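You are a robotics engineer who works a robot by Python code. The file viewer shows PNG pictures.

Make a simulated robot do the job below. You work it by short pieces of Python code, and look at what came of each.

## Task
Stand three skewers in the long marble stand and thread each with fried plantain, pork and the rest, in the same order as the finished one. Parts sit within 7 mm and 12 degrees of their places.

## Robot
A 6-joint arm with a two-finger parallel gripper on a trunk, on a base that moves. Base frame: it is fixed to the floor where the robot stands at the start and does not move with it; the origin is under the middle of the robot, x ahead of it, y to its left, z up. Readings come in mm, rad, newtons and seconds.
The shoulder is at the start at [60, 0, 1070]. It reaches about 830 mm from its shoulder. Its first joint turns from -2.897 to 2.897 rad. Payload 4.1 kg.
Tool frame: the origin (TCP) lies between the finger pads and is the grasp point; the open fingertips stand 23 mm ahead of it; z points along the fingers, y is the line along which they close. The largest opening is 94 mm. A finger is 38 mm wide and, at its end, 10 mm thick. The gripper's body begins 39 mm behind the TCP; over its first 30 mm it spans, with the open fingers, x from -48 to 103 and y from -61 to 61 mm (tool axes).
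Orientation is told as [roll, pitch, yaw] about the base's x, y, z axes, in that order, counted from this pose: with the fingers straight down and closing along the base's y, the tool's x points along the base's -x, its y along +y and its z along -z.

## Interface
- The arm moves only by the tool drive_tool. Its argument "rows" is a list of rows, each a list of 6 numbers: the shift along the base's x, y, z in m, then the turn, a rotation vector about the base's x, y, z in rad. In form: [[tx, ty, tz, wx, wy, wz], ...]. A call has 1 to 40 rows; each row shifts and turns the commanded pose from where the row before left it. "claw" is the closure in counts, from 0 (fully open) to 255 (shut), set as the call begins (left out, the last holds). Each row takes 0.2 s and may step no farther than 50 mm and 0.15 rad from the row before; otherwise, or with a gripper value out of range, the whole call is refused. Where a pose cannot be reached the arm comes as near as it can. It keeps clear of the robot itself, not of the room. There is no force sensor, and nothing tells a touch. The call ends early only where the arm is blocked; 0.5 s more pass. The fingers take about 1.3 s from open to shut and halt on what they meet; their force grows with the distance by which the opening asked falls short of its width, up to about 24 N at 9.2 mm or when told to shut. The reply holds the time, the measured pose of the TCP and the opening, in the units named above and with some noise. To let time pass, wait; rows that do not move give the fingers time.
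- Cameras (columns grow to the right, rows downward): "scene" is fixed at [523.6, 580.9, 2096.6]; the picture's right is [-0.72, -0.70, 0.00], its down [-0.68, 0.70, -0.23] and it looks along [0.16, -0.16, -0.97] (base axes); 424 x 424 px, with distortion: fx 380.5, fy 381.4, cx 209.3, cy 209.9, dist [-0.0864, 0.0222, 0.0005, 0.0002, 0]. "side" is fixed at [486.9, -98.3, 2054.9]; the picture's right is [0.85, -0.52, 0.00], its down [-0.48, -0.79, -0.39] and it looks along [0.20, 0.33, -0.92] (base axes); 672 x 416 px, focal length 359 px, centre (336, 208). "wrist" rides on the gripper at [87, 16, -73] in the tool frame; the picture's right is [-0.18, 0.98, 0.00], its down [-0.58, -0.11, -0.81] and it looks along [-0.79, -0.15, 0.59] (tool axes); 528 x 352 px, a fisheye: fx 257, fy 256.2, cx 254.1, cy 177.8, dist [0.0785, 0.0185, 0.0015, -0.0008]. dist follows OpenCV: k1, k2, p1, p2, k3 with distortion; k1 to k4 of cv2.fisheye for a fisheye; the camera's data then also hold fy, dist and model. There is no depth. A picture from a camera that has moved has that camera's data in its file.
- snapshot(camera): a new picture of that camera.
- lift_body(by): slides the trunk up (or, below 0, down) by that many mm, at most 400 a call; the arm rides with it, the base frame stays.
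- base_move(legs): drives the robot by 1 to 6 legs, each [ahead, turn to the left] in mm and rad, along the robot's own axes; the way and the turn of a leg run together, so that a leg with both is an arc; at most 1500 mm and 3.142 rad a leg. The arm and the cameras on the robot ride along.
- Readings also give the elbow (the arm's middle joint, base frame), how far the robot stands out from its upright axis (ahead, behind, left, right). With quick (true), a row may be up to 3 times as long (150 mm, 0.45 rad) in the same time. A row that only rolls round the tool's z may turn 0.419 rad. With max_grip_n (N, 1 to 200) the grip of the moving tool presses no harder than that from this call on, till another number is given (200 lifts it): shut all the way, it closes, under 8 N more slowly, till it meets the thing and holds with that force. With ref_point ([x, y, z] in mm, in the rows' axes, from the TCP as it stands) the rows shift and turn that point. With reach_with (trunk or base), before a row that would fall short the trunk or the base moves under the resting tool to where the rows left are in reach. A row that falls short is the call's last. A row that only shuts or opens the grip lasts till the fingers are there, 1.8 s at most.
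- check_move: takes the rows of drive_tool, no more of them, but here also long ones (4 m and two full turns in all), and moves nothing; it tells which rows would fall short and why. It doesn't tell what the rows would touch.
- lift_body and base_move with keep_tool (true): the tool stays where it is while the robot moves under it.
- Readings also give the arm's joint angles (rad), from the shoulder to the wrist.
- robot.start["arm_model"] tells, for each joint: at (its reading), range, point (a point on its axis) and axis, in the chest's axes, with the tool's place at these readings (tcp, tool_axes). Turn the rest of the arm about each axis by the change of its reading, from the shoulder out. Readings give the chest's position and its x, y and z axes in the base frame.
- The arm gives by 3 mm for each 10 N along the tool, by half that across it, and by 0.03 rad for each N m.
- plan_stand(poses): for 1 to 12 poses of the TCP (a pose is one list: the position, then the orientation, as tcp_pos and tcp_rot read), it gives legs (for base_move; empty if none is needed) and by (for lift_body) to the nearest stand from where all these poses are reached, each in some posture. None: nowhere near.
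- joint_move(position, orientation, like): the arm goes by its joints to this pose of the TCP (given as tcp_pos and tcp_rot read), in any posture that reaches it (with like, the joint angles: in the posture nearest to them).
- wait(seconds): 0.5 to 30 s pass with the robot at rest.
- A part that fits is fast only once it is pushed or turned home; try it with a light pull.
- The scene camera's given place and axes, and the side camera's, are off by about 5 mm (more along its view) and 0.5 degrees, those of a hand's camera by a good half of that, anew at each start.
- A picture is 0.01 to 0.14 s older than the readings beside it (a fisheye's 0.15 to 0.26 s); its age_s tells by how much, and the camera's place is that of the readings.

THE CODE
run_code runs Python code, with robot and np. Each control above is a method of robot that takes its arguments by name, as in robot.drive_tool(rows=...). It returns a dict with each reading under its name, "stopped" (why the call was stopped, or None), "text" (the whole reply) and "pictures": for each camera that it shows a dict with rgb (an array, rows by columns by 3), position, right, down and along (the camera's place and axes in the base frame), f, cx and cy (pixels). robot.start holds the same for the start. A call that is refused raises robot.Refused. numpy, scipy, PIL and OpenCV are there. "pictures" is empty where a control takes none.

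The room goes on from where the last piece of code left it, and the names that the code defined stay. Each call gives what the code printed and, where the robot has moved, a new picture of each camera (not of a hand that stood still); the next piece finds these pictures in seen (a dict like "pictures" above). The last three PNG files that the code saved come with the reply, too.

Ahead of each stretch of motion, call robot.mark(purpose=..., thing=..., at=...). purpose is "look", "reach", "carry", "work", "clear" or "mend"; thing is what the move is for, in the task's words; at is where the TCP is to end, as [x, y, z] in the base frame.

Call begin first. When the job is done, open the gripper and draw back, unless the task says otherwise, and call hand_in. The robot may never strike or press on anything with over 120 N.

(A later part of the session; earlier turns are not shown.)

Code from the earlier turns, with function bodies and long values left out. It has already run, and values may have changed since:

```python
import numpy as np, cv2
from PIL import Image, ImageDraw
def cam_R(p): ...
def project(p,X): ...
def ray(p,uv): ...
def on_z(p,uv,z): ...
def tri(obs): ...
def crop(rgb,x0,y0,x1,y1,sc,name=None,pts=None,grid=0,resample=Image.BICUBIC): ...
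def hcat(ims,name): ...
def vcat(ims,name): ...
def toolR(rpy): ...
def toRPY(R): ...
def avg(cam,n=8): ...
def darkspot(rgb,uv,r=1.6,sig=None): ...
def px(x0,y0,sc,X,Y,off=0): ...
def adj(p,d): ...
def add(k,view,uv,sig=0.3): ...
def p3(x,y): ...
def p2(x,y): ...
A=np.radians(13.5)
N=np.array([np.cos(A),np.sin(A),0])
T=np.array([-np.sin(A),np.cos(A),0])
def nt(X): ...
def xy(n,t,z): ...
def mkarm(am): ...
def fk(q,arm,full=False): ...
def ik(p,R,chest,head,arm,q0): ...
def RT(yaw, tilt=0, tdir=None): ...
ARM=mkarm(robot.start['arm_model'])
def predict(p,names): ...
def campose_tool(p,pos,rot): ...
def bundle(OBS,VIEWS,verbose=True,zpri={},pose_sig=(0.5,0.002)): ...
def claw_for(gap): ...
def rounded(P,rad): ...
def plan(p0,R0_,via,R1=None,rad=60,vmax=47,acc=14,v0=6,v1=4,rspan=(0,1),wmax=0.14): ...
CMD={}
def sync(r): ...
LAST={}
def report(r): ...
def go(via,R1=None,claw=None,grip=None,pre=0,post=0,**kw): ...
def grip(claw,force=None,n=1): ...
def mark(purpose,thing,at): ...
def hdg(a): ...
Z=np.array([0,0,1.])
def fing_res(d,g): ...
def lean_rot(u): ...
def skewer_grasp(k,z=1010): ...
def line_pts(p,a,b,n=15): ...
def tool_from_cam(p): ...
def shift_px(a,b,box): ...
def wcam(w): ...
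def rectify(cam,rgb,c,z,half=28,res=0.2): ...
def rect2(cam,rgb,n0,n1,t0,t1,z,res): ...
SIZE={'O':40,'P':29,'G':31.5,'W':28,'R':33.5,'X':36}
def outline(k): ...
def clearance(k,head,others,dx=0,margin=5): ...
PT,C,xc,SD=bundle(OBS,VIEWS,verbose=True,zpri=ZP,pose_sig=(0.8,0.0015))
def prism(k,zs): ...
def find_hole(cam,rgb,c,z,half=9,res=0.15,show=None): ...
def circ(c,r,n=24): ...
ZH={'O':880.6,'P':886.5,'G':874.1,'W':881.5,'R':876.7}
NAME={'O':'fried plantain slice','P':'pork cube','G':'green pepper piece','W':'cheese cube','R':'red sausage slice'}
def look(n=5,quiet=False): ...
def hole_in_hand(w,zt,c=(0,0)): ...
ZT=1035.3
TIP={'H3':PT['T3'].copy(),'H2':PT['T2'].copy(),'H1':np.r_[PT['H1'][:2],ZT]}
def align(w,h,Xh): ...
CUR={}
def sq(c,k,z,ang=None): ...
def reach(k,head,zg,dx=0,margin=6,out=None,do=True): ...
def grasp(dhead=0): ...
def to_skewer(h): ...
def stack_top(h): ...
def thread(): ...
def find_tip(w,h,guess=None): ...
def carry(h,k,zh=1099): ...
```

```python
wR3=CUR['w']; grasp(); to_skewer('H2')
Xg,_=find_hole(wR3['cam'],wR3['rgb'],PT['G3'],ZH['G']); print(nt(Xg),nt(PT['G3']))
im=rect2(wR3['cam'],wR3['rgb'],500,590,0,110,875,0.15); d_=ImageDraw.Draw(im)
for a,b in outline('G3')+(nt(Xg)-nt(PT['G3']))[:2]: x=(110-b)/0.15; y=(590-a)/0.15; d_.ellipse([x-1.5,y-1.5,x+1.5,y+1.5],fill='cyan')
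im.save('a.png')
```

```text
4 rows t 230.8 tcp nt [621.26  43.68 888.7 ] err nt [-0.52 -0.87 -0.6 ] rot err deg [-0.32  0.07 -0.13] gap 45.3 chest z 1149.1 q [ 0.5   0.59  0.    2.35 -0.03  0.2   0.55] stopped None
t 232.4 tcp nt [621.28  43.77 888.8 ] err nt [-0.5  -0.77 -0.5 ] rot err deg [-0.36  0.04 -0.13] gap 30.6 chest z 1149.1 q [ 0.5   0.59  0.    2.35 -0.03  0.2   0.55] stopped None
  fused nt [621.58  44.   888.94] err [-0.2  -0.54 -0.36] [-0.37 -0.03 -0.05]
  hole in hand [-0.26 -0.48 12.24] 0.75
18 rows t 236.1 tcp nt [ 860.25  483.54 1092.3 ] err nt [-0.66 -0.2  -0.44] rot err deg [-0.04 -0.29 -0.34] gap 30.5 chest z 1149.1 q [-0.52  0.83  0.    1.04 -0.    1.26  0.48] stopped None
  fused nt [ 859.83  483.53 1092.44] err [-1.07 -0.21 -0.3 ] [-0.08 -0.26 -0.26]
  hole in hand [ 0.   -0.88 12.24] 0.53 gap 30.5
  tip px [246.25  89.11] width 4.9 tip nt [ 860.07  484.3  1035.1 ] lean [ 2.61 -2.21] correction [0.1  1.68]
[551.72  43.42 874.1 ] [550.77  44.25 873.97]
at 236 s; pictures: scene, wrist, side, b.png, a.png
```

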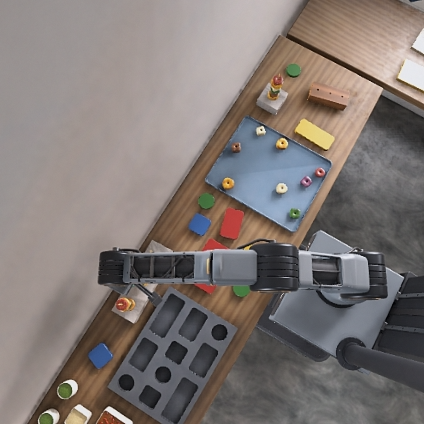

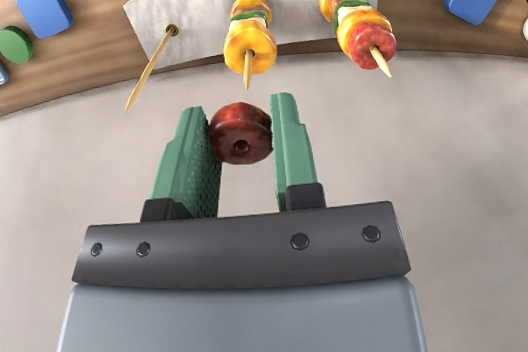

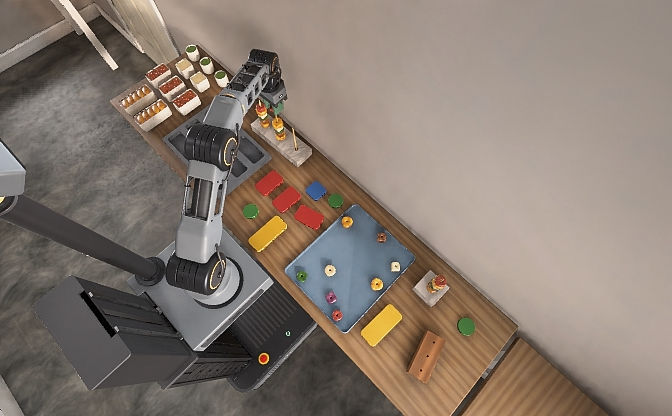

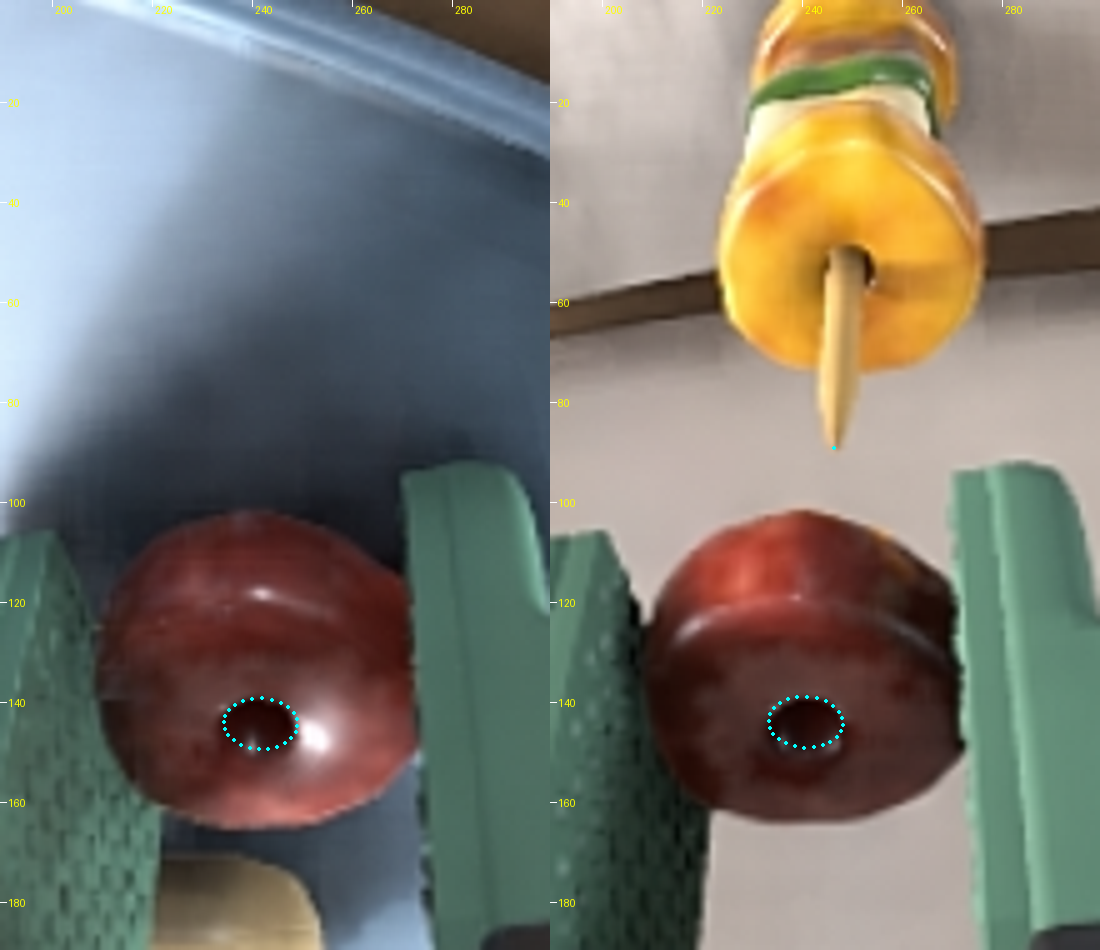

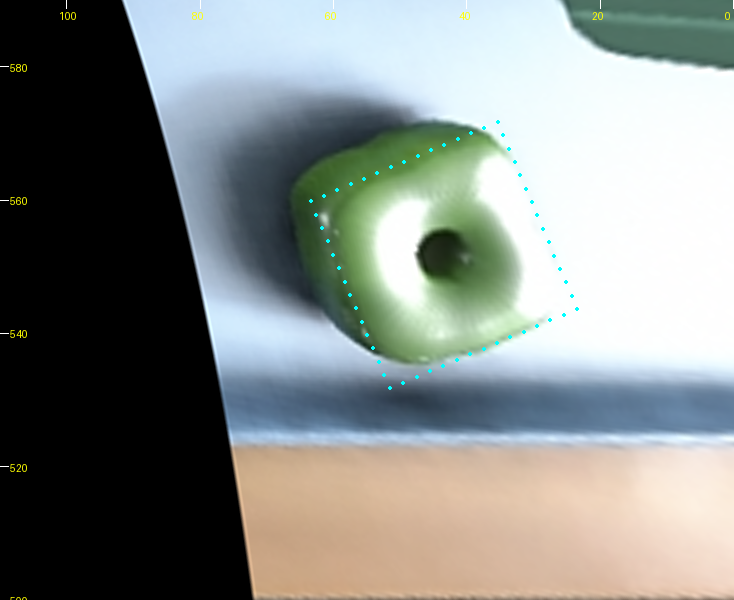

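```python
u_,w_,_=find_tip(CUR['wh'],'H1'); TIP['H1']=on_z(CUR['wh']['cam'],[u_],ZT-0.2)[0]+1.5*T; print(nt(TIP['H1']))
PT['G3']=Xg.copy()
thread(); reach('O6',-86,890,dx=3,margin=6)
```

```text
[ 862.95  402.74 1035.1 ]
5 rows t 237.6 tcp nt [ 860.37  486.18 1052.  ] err nt [-0.64  0.76 -1.74] rot err deg [-0.04 -0.29 -0.34] gap 30.5 chest z 1149.1 q [-0.52  0.87  0.    1.09 -0.    1.18  0.48] stopped None
  entered: hole shift [0.  0.1 0. ] give -0.85
4 rows t 238.8 tcp nt [ 859.46  484.55 1017.9 ] err nt [-0.48 -1.78 -0.64] rot err deg [-0.05 -0.17 -0.34] gap 30.5 chest z 1149.1 q [-0.52  0.92  0.    1.12 -0.    1.11  0.48] stopped None
  fused nt [ 859.68  485.16 1018.13] err [-0.26 -1.17 -0.41] [-0.07 -0.19 -0.28]
t 239.7 tcp nt [ 859.51  484.74 1017.9 ] err nt [-0.43 -1.58 -0.64] rot err deg [ 0.01 -0.17  0.23] gap 43.4 chest z 1149.1 q [-0.52  0.92  0.    1.12 -0.    1.11  0.48] stopped None
clearance ((np.float64(86.7), 'P1'), np.float64(6.6)) every row is in reach
19 rows t 243.6 tcp nt [792.64  67.84 920.9 ] err nt [-0.62 -0.09 -1.1 ] rot err deg [-0.29  0.09  0.08] gap 50.4 chest z 1149.1 q [ 0.28  0.74  0.    1.8  -0.01  0.6   1.24] stopped None
  fused nt [793.14  67.77 921.48] err [-0.12 -0.16 -0.52] [-0.29  0.07  0.16]
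  piece O6 [794.16  71.92 880.6 ] moved [1.11 1.  ] score 0.84
at 244 s; pictures: scene, wrist, side, c.png, a.png
```

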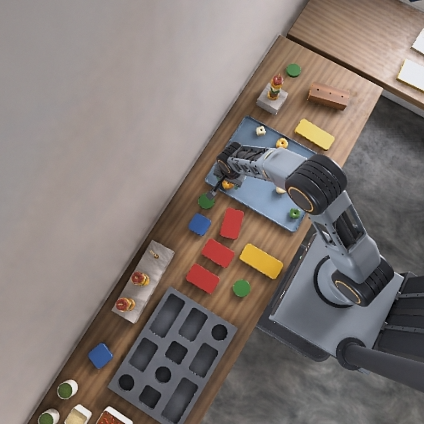

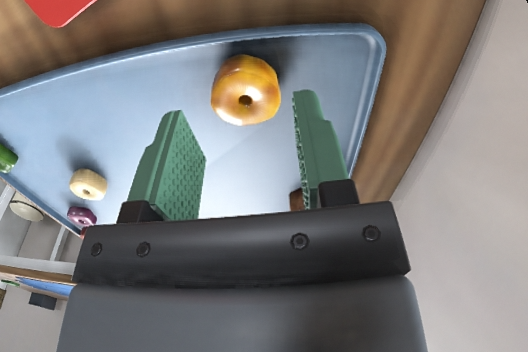

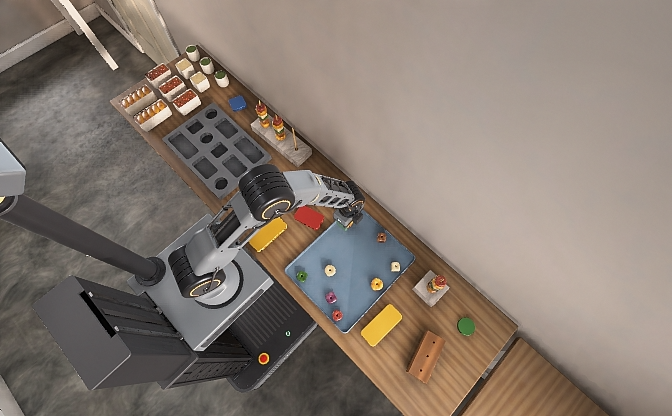

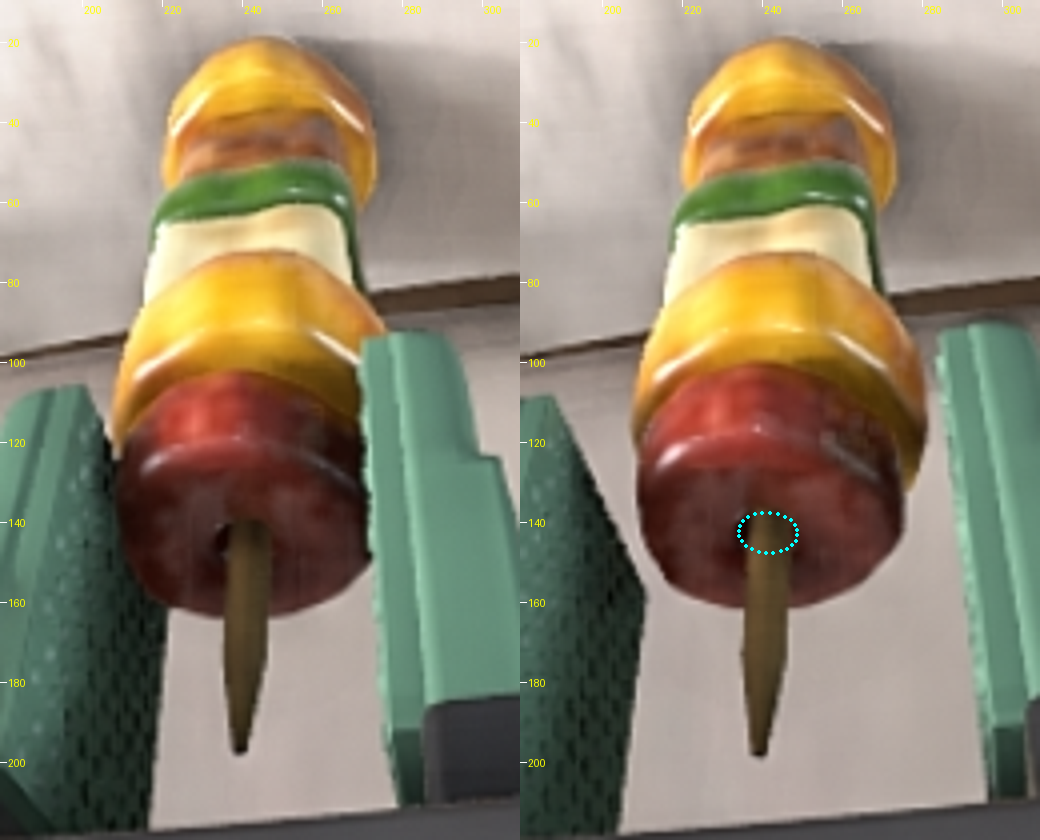

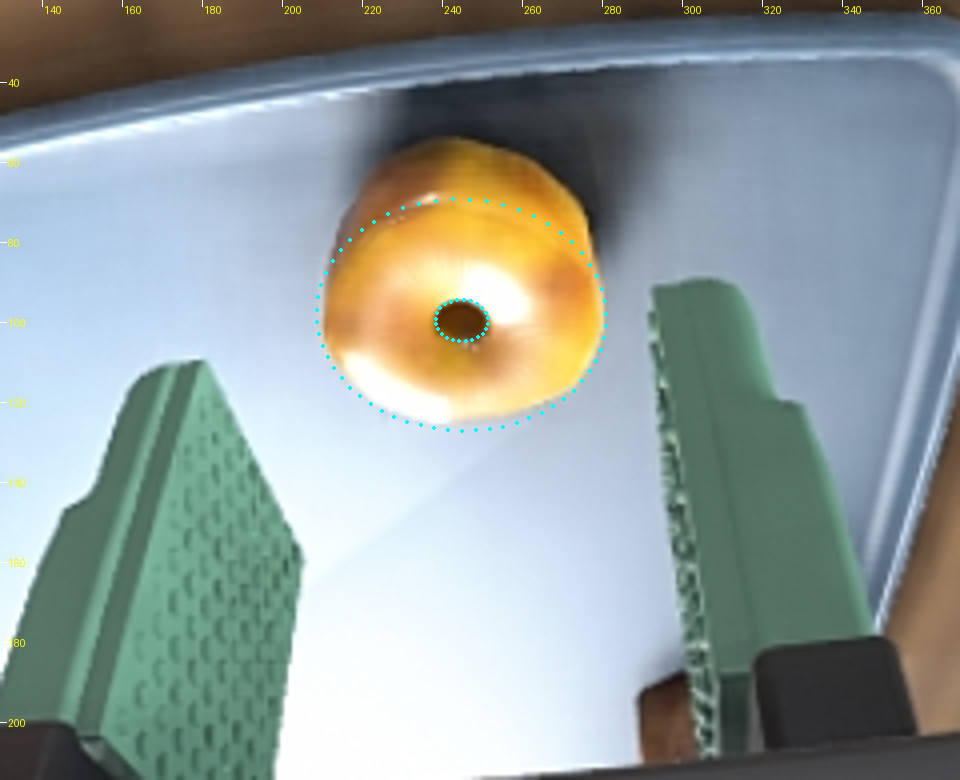

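```python
grasp(); CUR['dx']=0; to_skewer('H1')
```

```text
4 rows t 244.8 tcp nt [793.09  68.45 888.4 ] err nt [-1.4  -0.64 -1.6 ] rot err deg [-0.29  0.09  0.19] gap 50.4 chest z 1149.1 q [ 0.27  0.82  0.    1.78 -0.01  0.54  1.24] stopped None
t 246.3 tcp nt [792.97  68.37 888.1 ] err nt [-1.52 -0.72 -1.9 ] rot err deg [-0.2  -0.36  0.19] gap 35.7 chest z 1149.1 q [ 0.27  0.82  0.    1.78 -0.    0.53  1.23] stopped None
  fused nt [793.64  68.6  888.66] err [-0.86 -0.49 -1.34] [-0.14 -0.31  0.23]
  hole in hand [2.45 0.54 8.06] 0.76
18 rows t 250.0 tcp nt [ 864.97  401.68 1095.6 ] err nt [-0.46 -0.65 -0.86] rot err deg [-0.22 -0.13  0.06] gap 35.1 chest z 1149.1 q [-0.39  0.7   0.    1.25 -0.    1.19  0.34] stopped None
  fused nt [ 865.06  401.95 1096.26] err [-0.36 -0.37 -0.2 ] [-0.2  -0.15  0.13]
  hole in hand [2.63 0.25 8.06] 0.41 gap 35.1
  tip px [242.95  82.59] width 5.5 tip nt [ 862.81  400.88 1035.1 ] lean [ 0.97 -0.79] correction [ 0.34 -1.12]
at 250 s; pictures: scene, wrist, side, b.png
```

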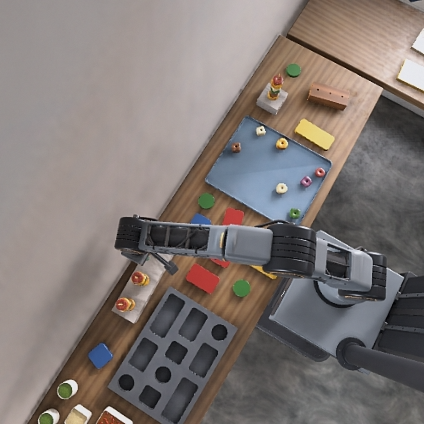

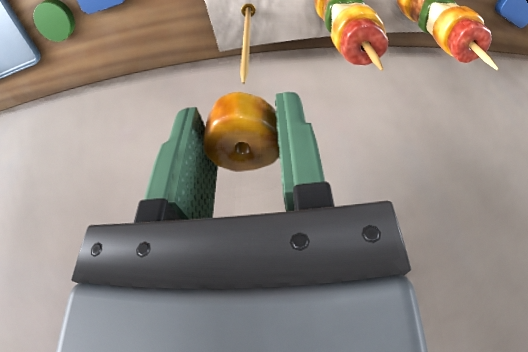

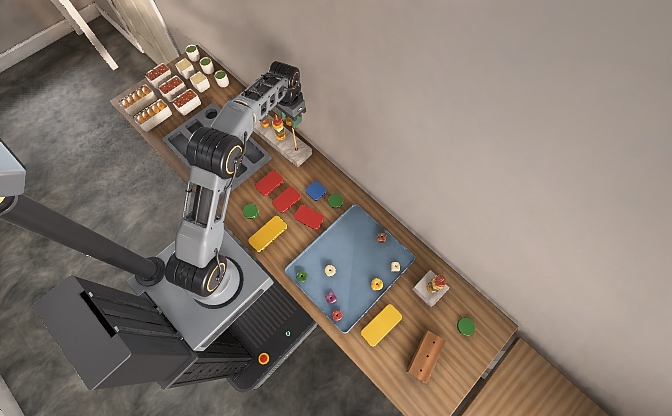

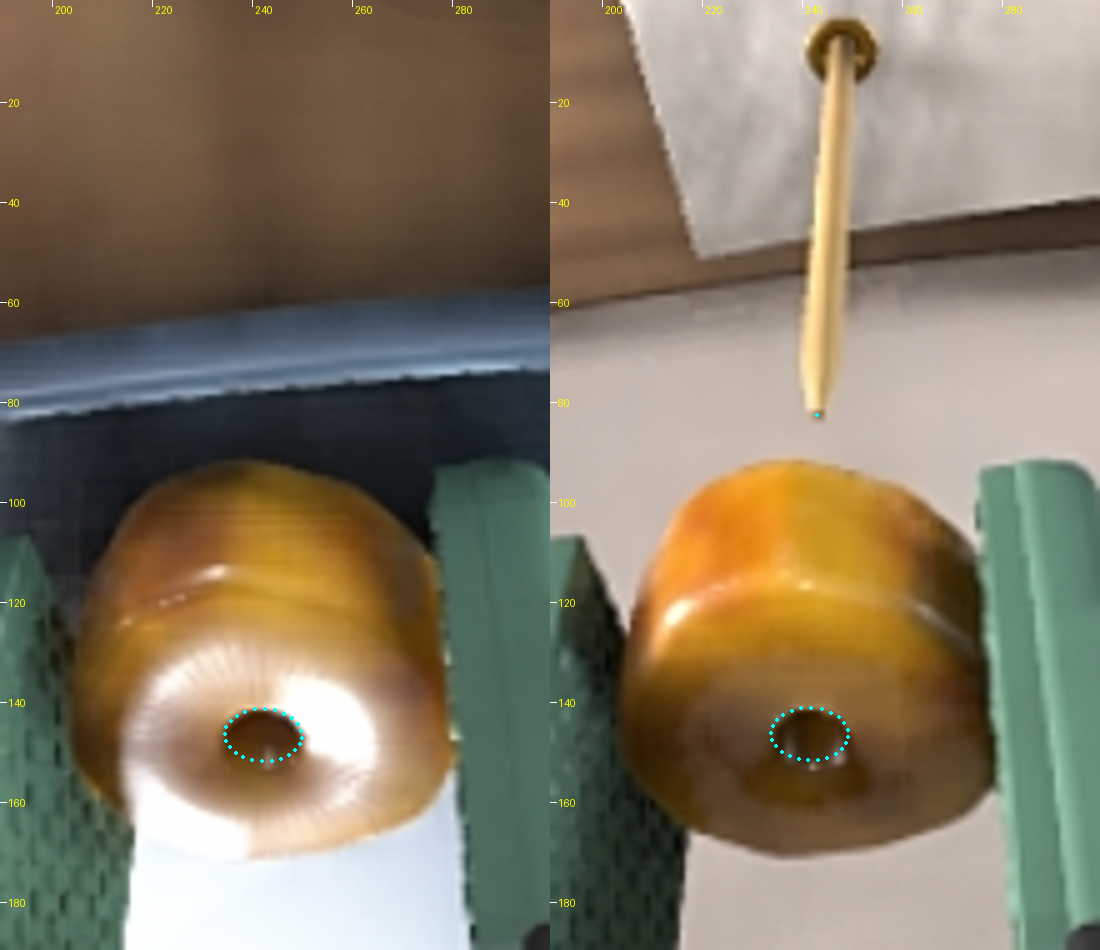

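```python
thread(); reach('P1',35,896.8)
```

```text
5 rows t 251.3 tcp nt [ 864.93  400.66 1053.3 ] err nt [-0.83 -0.55 -0.16] rot err deg [-0.22 -0.13  0.06] gap 35.1 chest z 1149.1 q [-0.38  0.75  0.    1.3  -0.    1.09  0.34] stopped None
  entered: hole shift [0.04 0.07 0.  ] give 0.03
6 rows t 252.8 tcp nt [ 864.75  401.21 1001.6 ] err nt [-0.49 -0.42  0.8 ] rot err deg [-0.23 -0.01  0.06] gap 35.1 chest z 1149.1 q [-0.39  0.83  0.    1.33 -0.    0.99  0.34] stopped None
  fused nt [ 864.73  401.27 1001.04] err [-0.51 -0.36  0.24] [-0.23 -0.06  0.13]
t 253.8 tcp nt [ 864.58  401.36 1001.6 ] err nt [-0.66 -0.28  0.8 ] rot err deg [-0.22 -0.13  0.06] gap 49.2 chest z 1149.1 q [-0.39  0.83  0.    1.33 -0.    0.99  0.34] stopped None
clearance ((np.float64(61.1), 'W1'), np.float64(-6.8)) every row is in reach
17 rows t 257.3 tcp nt [835.77 -54.51 928.9 ] err nt [ 1.31 -0.12  0.1 ] rot err deg [ 0.07 -0.3   0.37] gap 40.0 chest z 1149.1 q [ 0.48  0.92  0.    1.4   0.01  0.81 -1.09] stopped None
  fused nt [834.66 -54.78 929.08] err [ 0.2  -0.39  0.28] [ 0.11 -0.31  0.39]
  piece P1 [835.42 -54.26 886.5 ] moved [0.96 0.13] score 0.93
at 257 s; pictures: scene, wrist, side, c.png, a.png
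```

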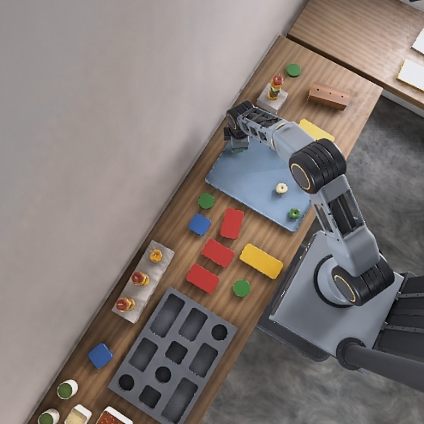

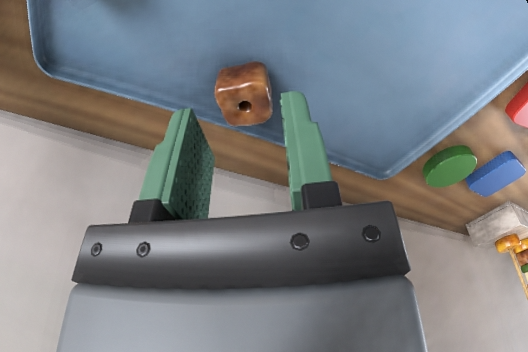

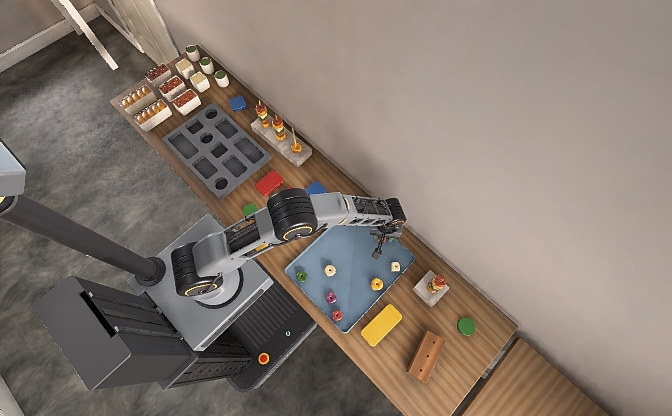

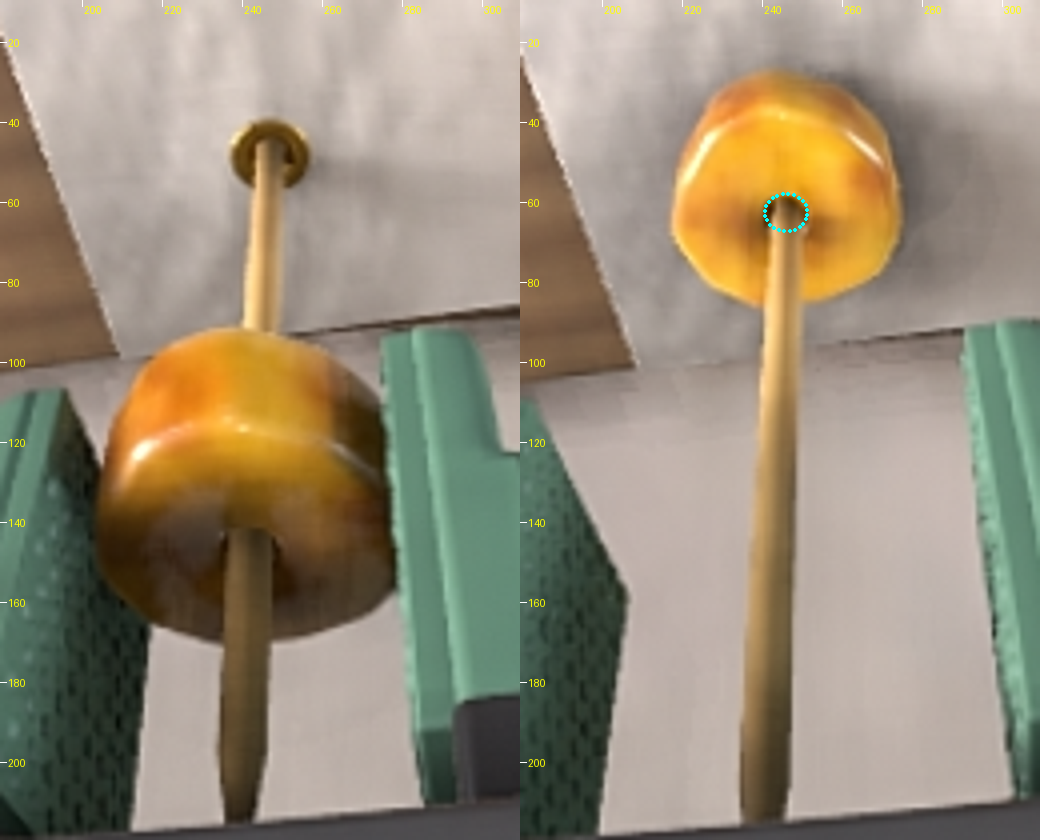

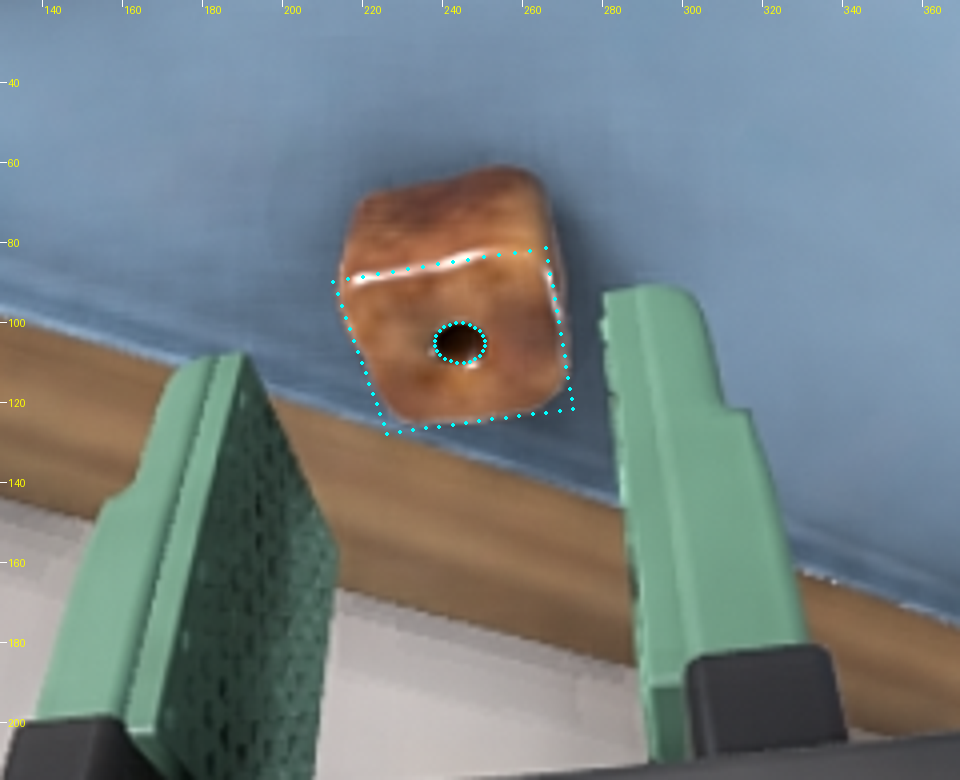

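```python
grasp(dhead=3); to_skewer('H1')
```

```text
4 rows t 258.4 tcp nt [834.35 -53.97 896.8 ] err nt [-0.87 -0.1   0.  ] rot err deg [ 0.22 -0.19  0.01] gap 40.0 chest z 1149.1 q [ 0.48  0.99  0.    1.38  0.01  0.76 -1.14] stopped None
t 259.6 tcp nt [834.35 -53.97 896.6 ] err nt [-0.87 -0.1  -0.2 ] rot err deg [ 0.22 -0.19  0.01] gap 27.8 chest z 1149.1 q [ 0.48  0.99  0.    1.38  0.01  0.76 -1.14] stopped None
  fused nt [834.68 -54.42 896.53] err [-0.55 -0.55 -0.27] [ 0.2  -0.23 -0.01]
  hole in hand [-0.53 -0.31 10.03] 0.53
17 rows t 263.1 tcp nt [ 861.74  402.35 1100.3 ] err nt [-0.53  1.19 -0.03] rot err deg [ 0.13 -0.22  0.  ] gap 27.2 chest z 1149.1 q [-0.39  0.69  0.    1.26  0.    1.19  0.34] stopped None
  fused nt [ 861.89  401.5  1100.44] err [-0.37  0.34  0.11] [ 0.12 -0.25 -0.01]
  hole in hand [-0.49 -0.78 10.03] 0.47 gap 27.2
  tip px [247.44  82.48] width 5.0 tip nt [ 862.7   402.97 1035.1 ] lean [0.86 1.3 ] correction [0.2  2.18]
at 263 s; pictures: scene, wrist, side, b.png
```

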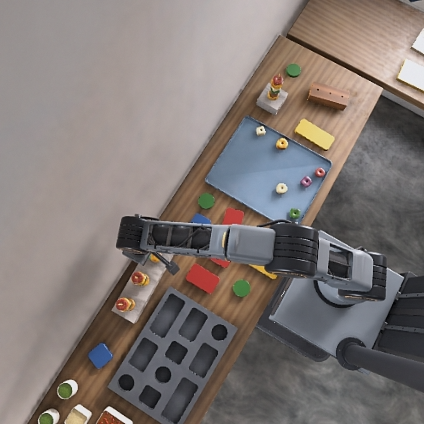

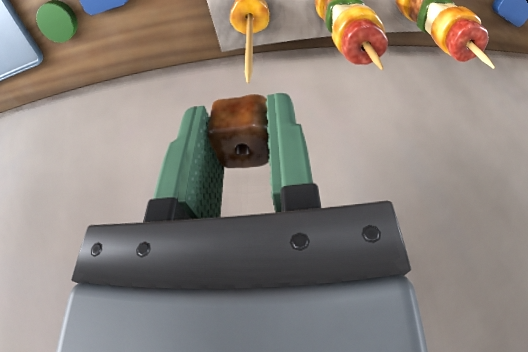

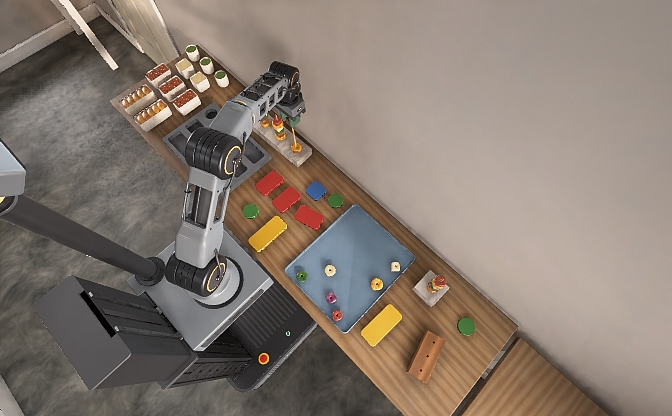

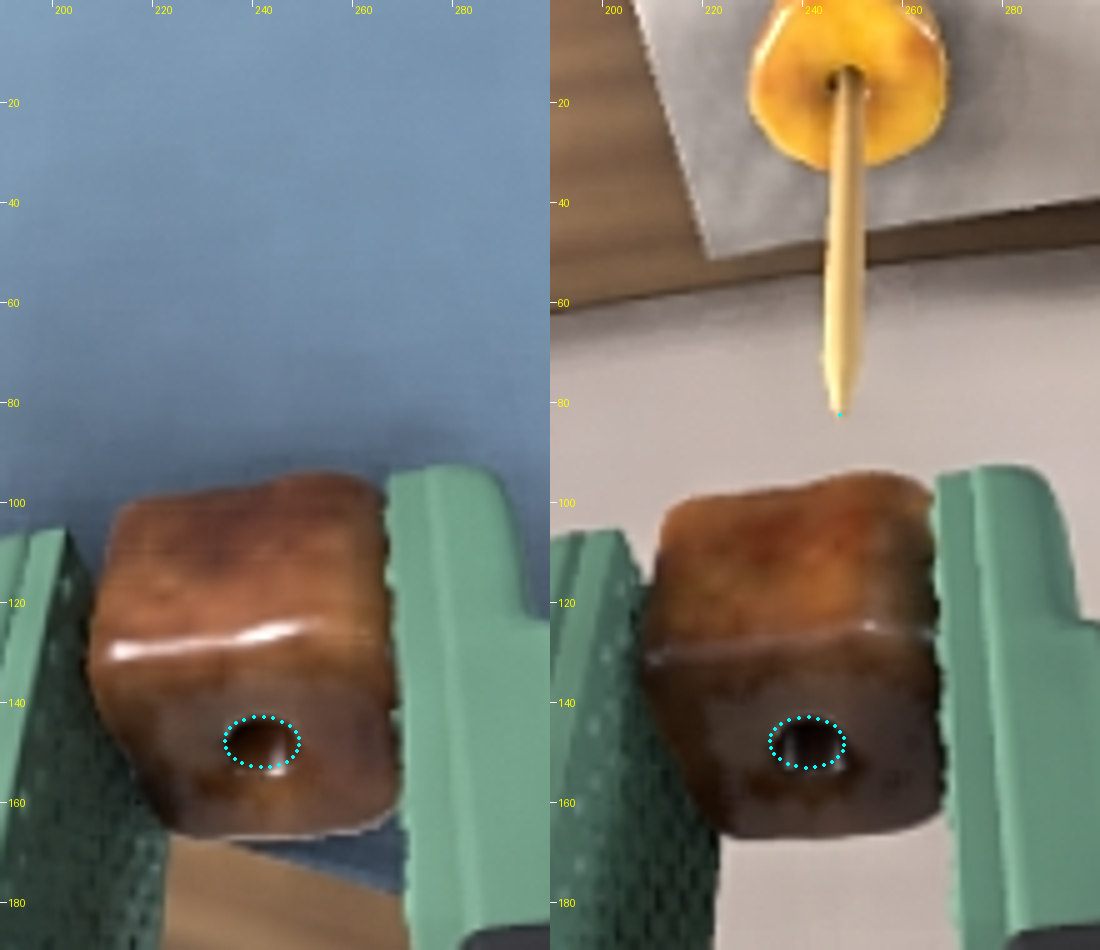

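```python
thread()
reach('G3',24,889,dx=9,margin=5,out=55*N-5*T,do=False)
CH=np.array(LAST['r']['chest position']); HD_=np.arctan2(LAST['r']['chest axes'][0][1],LAST['r']['chest axes'][0][0])
for z in (889,915,921,940):
    g=PT['G3']+9*hdg(A+np.radians(24)); g[2]=z
    print(z,ik(g,RT(A+np.radians(24)),CH,HD_,ARM,np.array([.6,.4,2.4,0,.3,-1])))
```

```text
5 rows t 264.5 tcp nt [ 862.21  403.06 1062.3 ] err nt [-0.24 -0.28  0.97] rot err deg [ 0.13 -0.22  0.  ] gap 27.2 chest z 1149.1 q [-0.39  0.74  0.    1.3   0.    1.1   0.34] stopped None
  entered: hole shift [0.02 0.1  0.  ] give 0.22
6 rows t 266.0 tcp nt [862.38 403.32 999.5 ] err nt [ 0.44  0.75 -1.3 ] rot err deg [ 0.13 -0.22  0.  ] gap 27.2 chest z 1149.1 q [-0.39  0.82  0.    1.34  0.    0.97  0.34] stopped None
  fused nt [862.2  402.59 999.96] err [ 0.26  0.02 -0.84] [ 0.15 -0.21  0.01]
t 266.9 tcp nt [862.28 403.35 999.5 ] err nt [ 0.34  0.78 -1.3 ] rot err deg [ 0.13 -0.22  0.  ] gap 39.5 chest z 1149.1 q [-0.39  0.82  0.    1.34  0.    0.97  0.34] stopped None
clearance ((np.float64(33.4), 'X2'), np.float64(5.9)) every row is in reach
889 (array([ 0.61,  0.54,  2.53,  0.  ,  0.08, -1.02]), np.float64(7.129704926925391e-14))
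915 (array([ 0.61,  0.43,  2.55,  0.  ,  0.16, -1.02]), np.float64(1.8767617561273157e-10))
921 (array([ 0.61,  0.4 ,  2.56,  0.  ,  0.18, -1.02]), np.float64(2.2146092407175684e-13))
940 (array([ 0.61,  0.32,  2.57,  0.  ,  0.26, -1.02]), np.float64(0.5440702504570619))
at 267 s; pictures: scene, wrist, side, c.png
```

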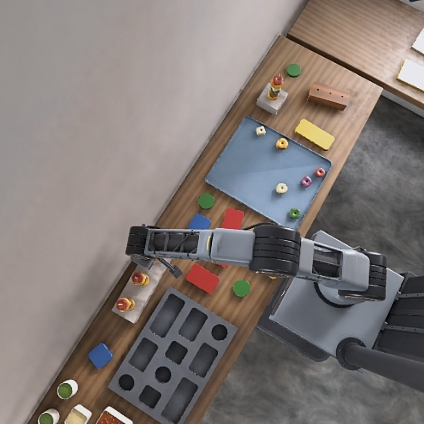

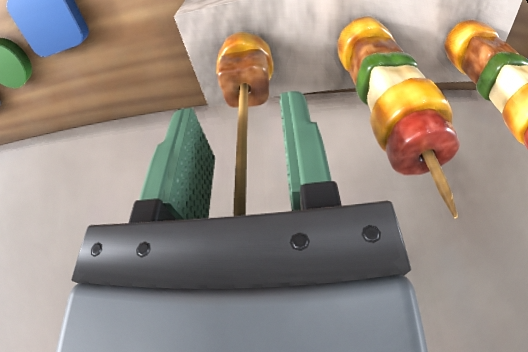

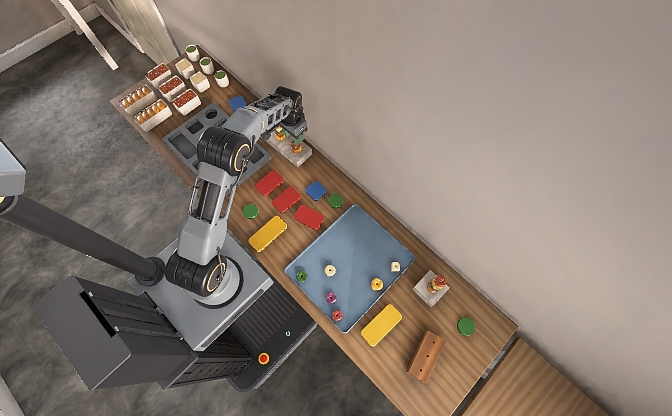

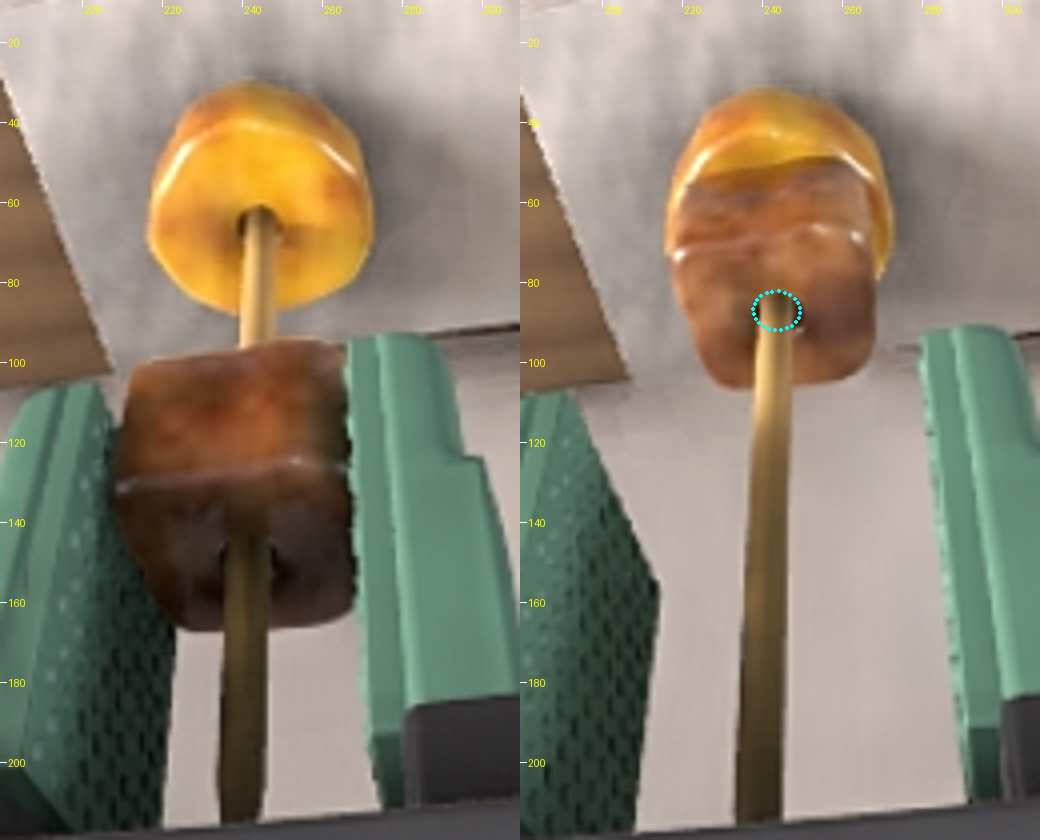

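```python
def reach2(k,head,zg,dx,margin,hoff,out):
    R=RT(A+np.radians(head)); g=PT[k]+dx*hdg(A+np.radians(head)); g[2]=zg
    hov=g+hoff; p=CMD['p'].copy(); via=[p-115*N+12*Z,hov+62*Z+out,hov]; kw=dict(rad=[(55,110),(130,55)],rspan=(0.15,0.92))
    rows,Pk,Rk=plan(p,CMD['R'],via,R,**kw); q=np.array(LAST['r']['joint angles'])[[0,1,3,4,5,6]]; qs=[]
    for a,b in zip(Pk,Rk): q,e=ik(a,b,CH,HD_,ARM,q); qs.append(q); assert e<0.05
    print('most elbow',np.max(qs,0)[2]); ck=robot.check_move(rows=rows)['text']; assert ck.startswith('every'),ck
    CUR.clear(); CUR.update(k=k,head=head,zg=zg,dx=dx); mark("reach",NAME[k[0]],g)
    go(via,R,claw=claw_for(SIZE[k[0]]+2*margin),post=2,**kw)
    w=look(5); X,s_=find_hole(w['cam'],w['rgb'],PT[k],ZH[k[0]]); CUR.update(X=X,w=w,s=s_)
    print('  piece',k,nt(X),'moved',nt(X-PT[k])[:2],'score',round(s_,2))
    crop(w['rgb'],130,20,370,215,4,'a.png',grid=20,pts=project(w['cam'],np.r_[circ(X,3.5),sq(X,k,ZH[k[0]]+1)]))
reach2('G3',24,889,9,5,26*Z+2.5*hdg(A+np.radians(-34)),55*N-5*T)
```

```text
most elbow 2.5452916042016955
17 rows t 270.4 tcp nt [562.17  44.29 914.1 ] err nt [ 0.15 -1.39 -0.9 ] rot err deg [ 0.35 -0.22  0.14] gap 40.6 chest z 1149.1 q [ 0.61  0.44  0.    2.54  0.04  0.16 -1.06] stopped None
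  fused nt [561.67  44.93 914.22] err [-0.35 -0.75 -0.78] [ 0.26 -0.24  0.14]
  piece G3 [551.41  44.66 874.1 ] moved [-0.32  1.24] score 0.91
at 270 s; pictures: scene, wrist, side, a.png
```

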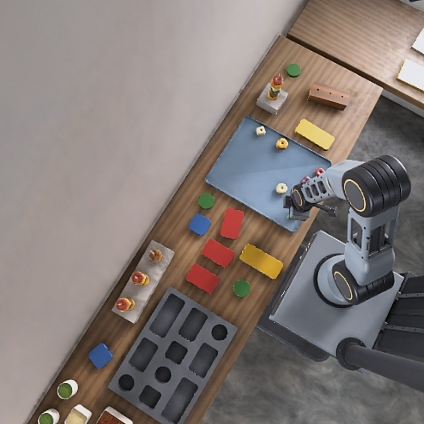

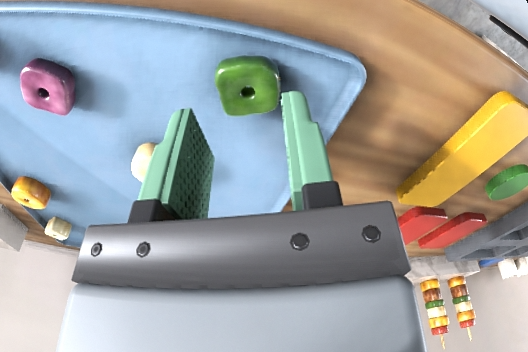

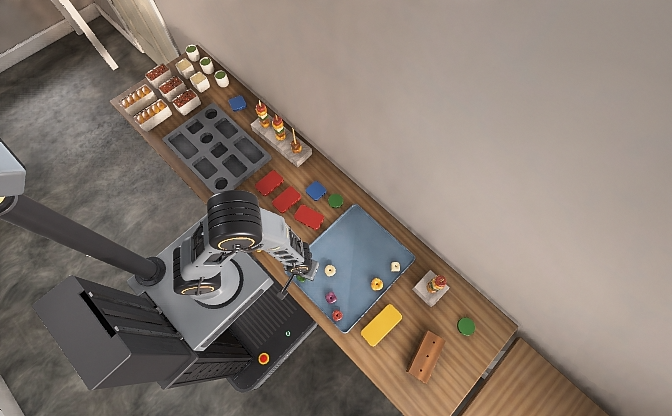

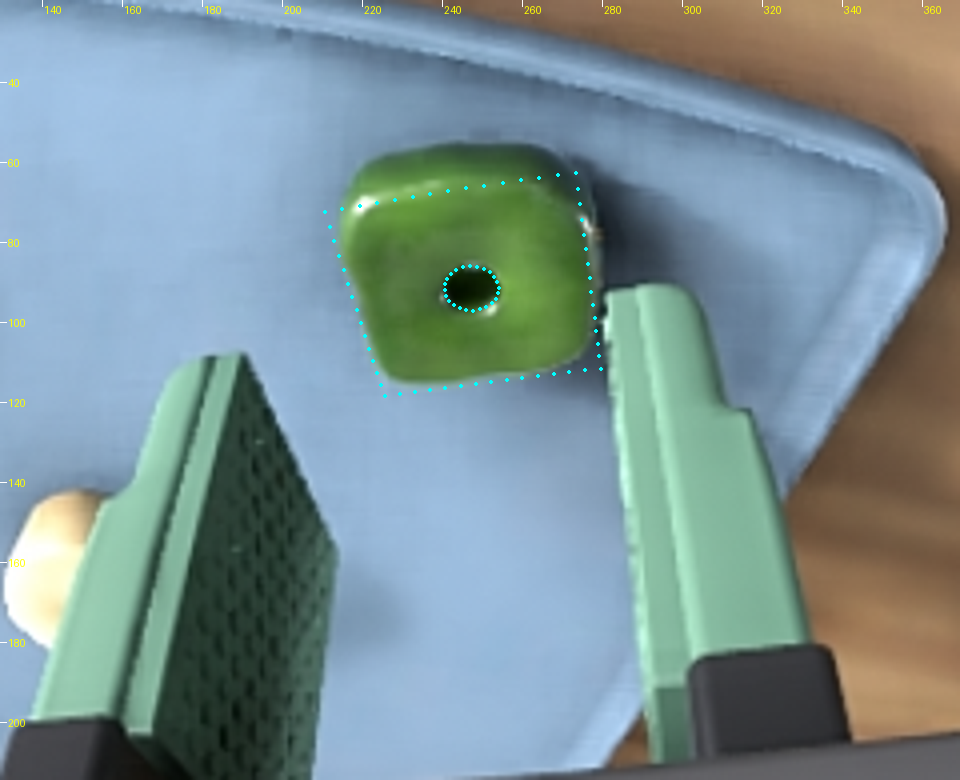

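```python
grasp(dhead=-2); CUR['dx']=0; CUR['lift']=45*N; to_skewer('H1')
```

```text
4 rows t 271.5 tcp nt [559.78  48.87 888.3 ] err nt [-0.33  0.09 -0.7 ] rot err deg [ 0.25 -0.15  0.2 ] gap 40.6 chest z 1149.1 q [ 0.61  0.54  0.    2.53  0.08  0.07 -1.06] stopped None
t 272.8 tcp nt [560.04  49.53 888.5 ] err nt [-0.07  0.75 -0.5 ] rot err deg [ 0.14 -0.19  0.2 ] gap 30.4 chest z 1149.1 q [ 0.6   0.54  0.    2.53  0.07  0.07 -1.06] stopped None
  fused nt [560.23  48.52 888.52] err [ 0.12 -0.26 -0.48] [ 0.19 -0.19  0.17]
  hole in hand [ 8.72 -0.77 14.42] 0.87
17 rows t 276.3 tcp nt [ 870.98  404.86 1092.1 ] err nt [-0.39  0.67 -0.22] rot err deg [-0.04 -0.23  0.23] gap 30.5 chest z 1149.1 q [-0.39  0.73  0.    1.22  0.    1.19  0.34] stopped None
  fused nt [ 871.11  404.12 1092.06] err [-0.26 -0.07 -0.27] [-0.03 -0.23  0.3 ]
  hole in hand [ 8.66 -0.67 14.42] 0.66 gap 30.5
  tip px [239.14  78.98] width 4.7 tip nt [ 863.51  401.99 1035.1 ] lean [1.68 0.32] correction [ 0.91 -0.94]
at 276 s; pictures: scene, wrist, side, b.png
```

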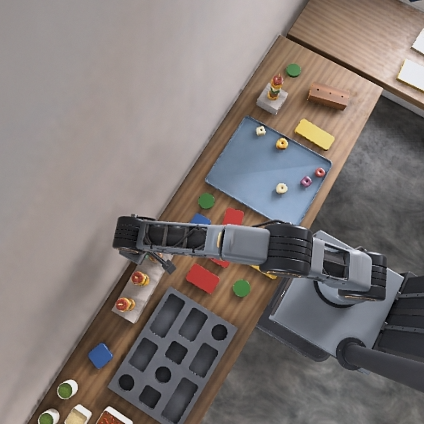

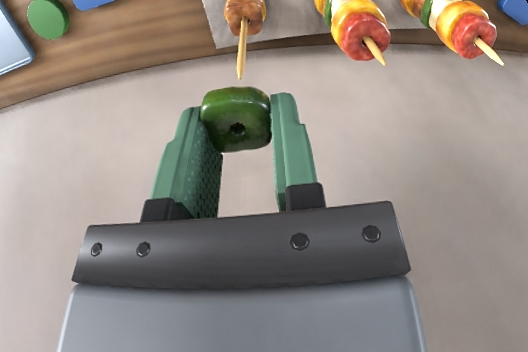

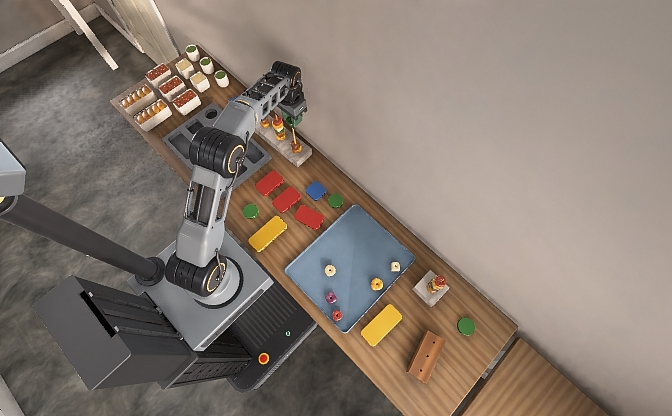

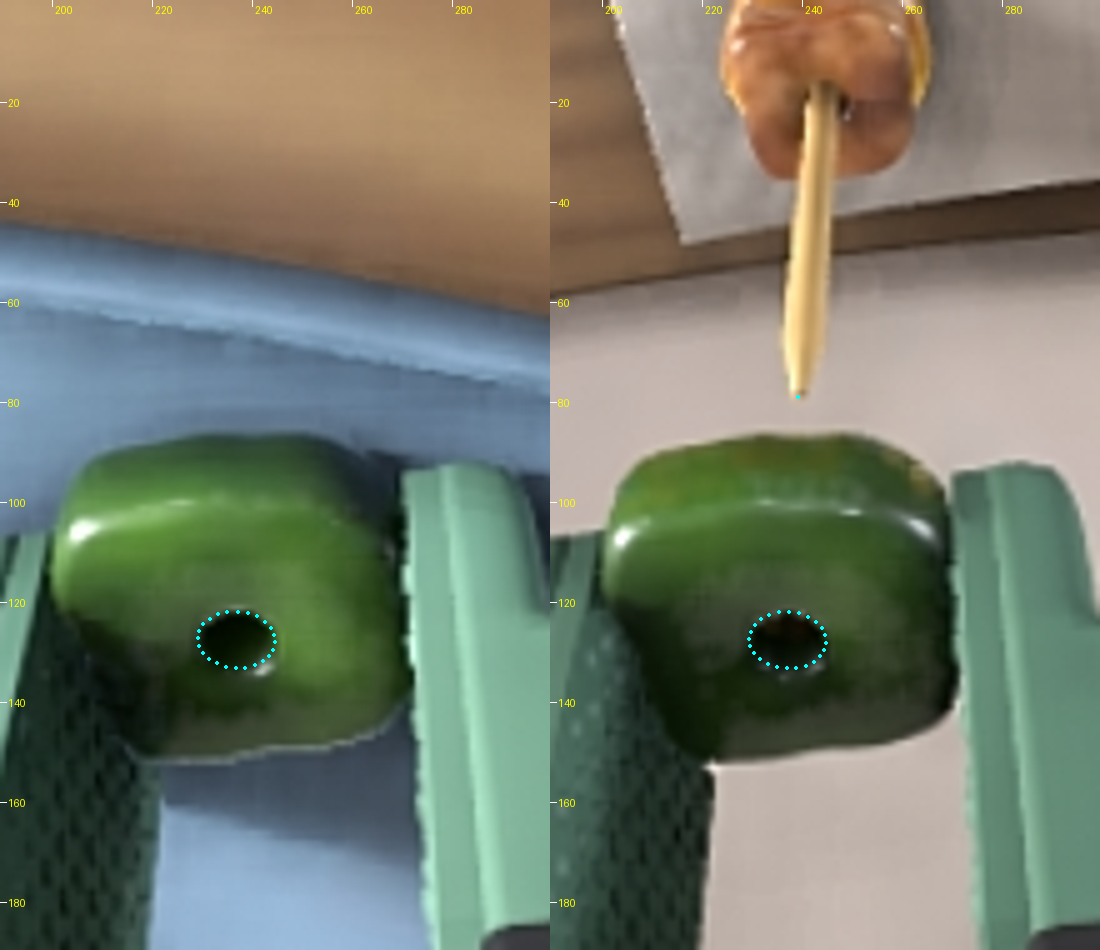

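```python
thread(); reach('W1',-50,896.4,margin=5.5)
```

```text
5 rows t 277.9 tcp nt [ 871.71  404.07 1051.5 ] err nt [-0.57  0.82 -1.82] rot err deg [-0.04 -0.23  0.23] gap 30.5 chest z 1149.1 q [-0.38  0.78  0.    1.26 -0.    1.11  0.33] stopped None
  entered: hole shift [-0.09  0.    0.  ] give -1.17
6 rows t 279.6 tcp nt [ 872.1   403.97 1000.5 ] err nt [ 0.72  0.9  -0.3 ] rot err deg [-0.04 -0.23  0.23] gap 30.5 chest z 1149.1 q [-0.38  0.85  0.    1.29 -0.    1.    0.34] stopped None
  fused nt [ 871.39  403.4  1000.73] err [ 0.01  0.33 -0.07] [-0.03 -0.21  0.26]
t 280.5 tcp nt [871.18 404.4  998.9 ] err nt [-0.2   1.33 -1.9 ] rot err deg [-0.04 -0.23  0.23] gap 41.4 chest z 1149.1 q [-0.38  0.85  0.    1.29 -0.    1.    0.34] stopped None
clearance ((np.float64(31.3), 'O1'), np.float64(-9.2)) every row is in reach
19 rows t 284.5 tcp nt [ 791.89 -155.87  927.3 ] err nt [-0.76 -0.67 -1.1 ] rot err deg [ 0.2  -0.06  0.12] gap 38.1 chest z 1149.1 q [0.67 0.98 0.   1.3  0.   0.87 0.2 ] stopped None
  fused nt [ 792.31 -155.93  927.86] err [-0.34 -0.73 -0.54] [ 0.13 -0.08  0.12]
  piece W1 [ 793.55 -156.18  881.5 ] moved [ 0.9  -0.98] score 1.04
at 285 s; pictures: scene, wrist, side, c.png, a.png
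```

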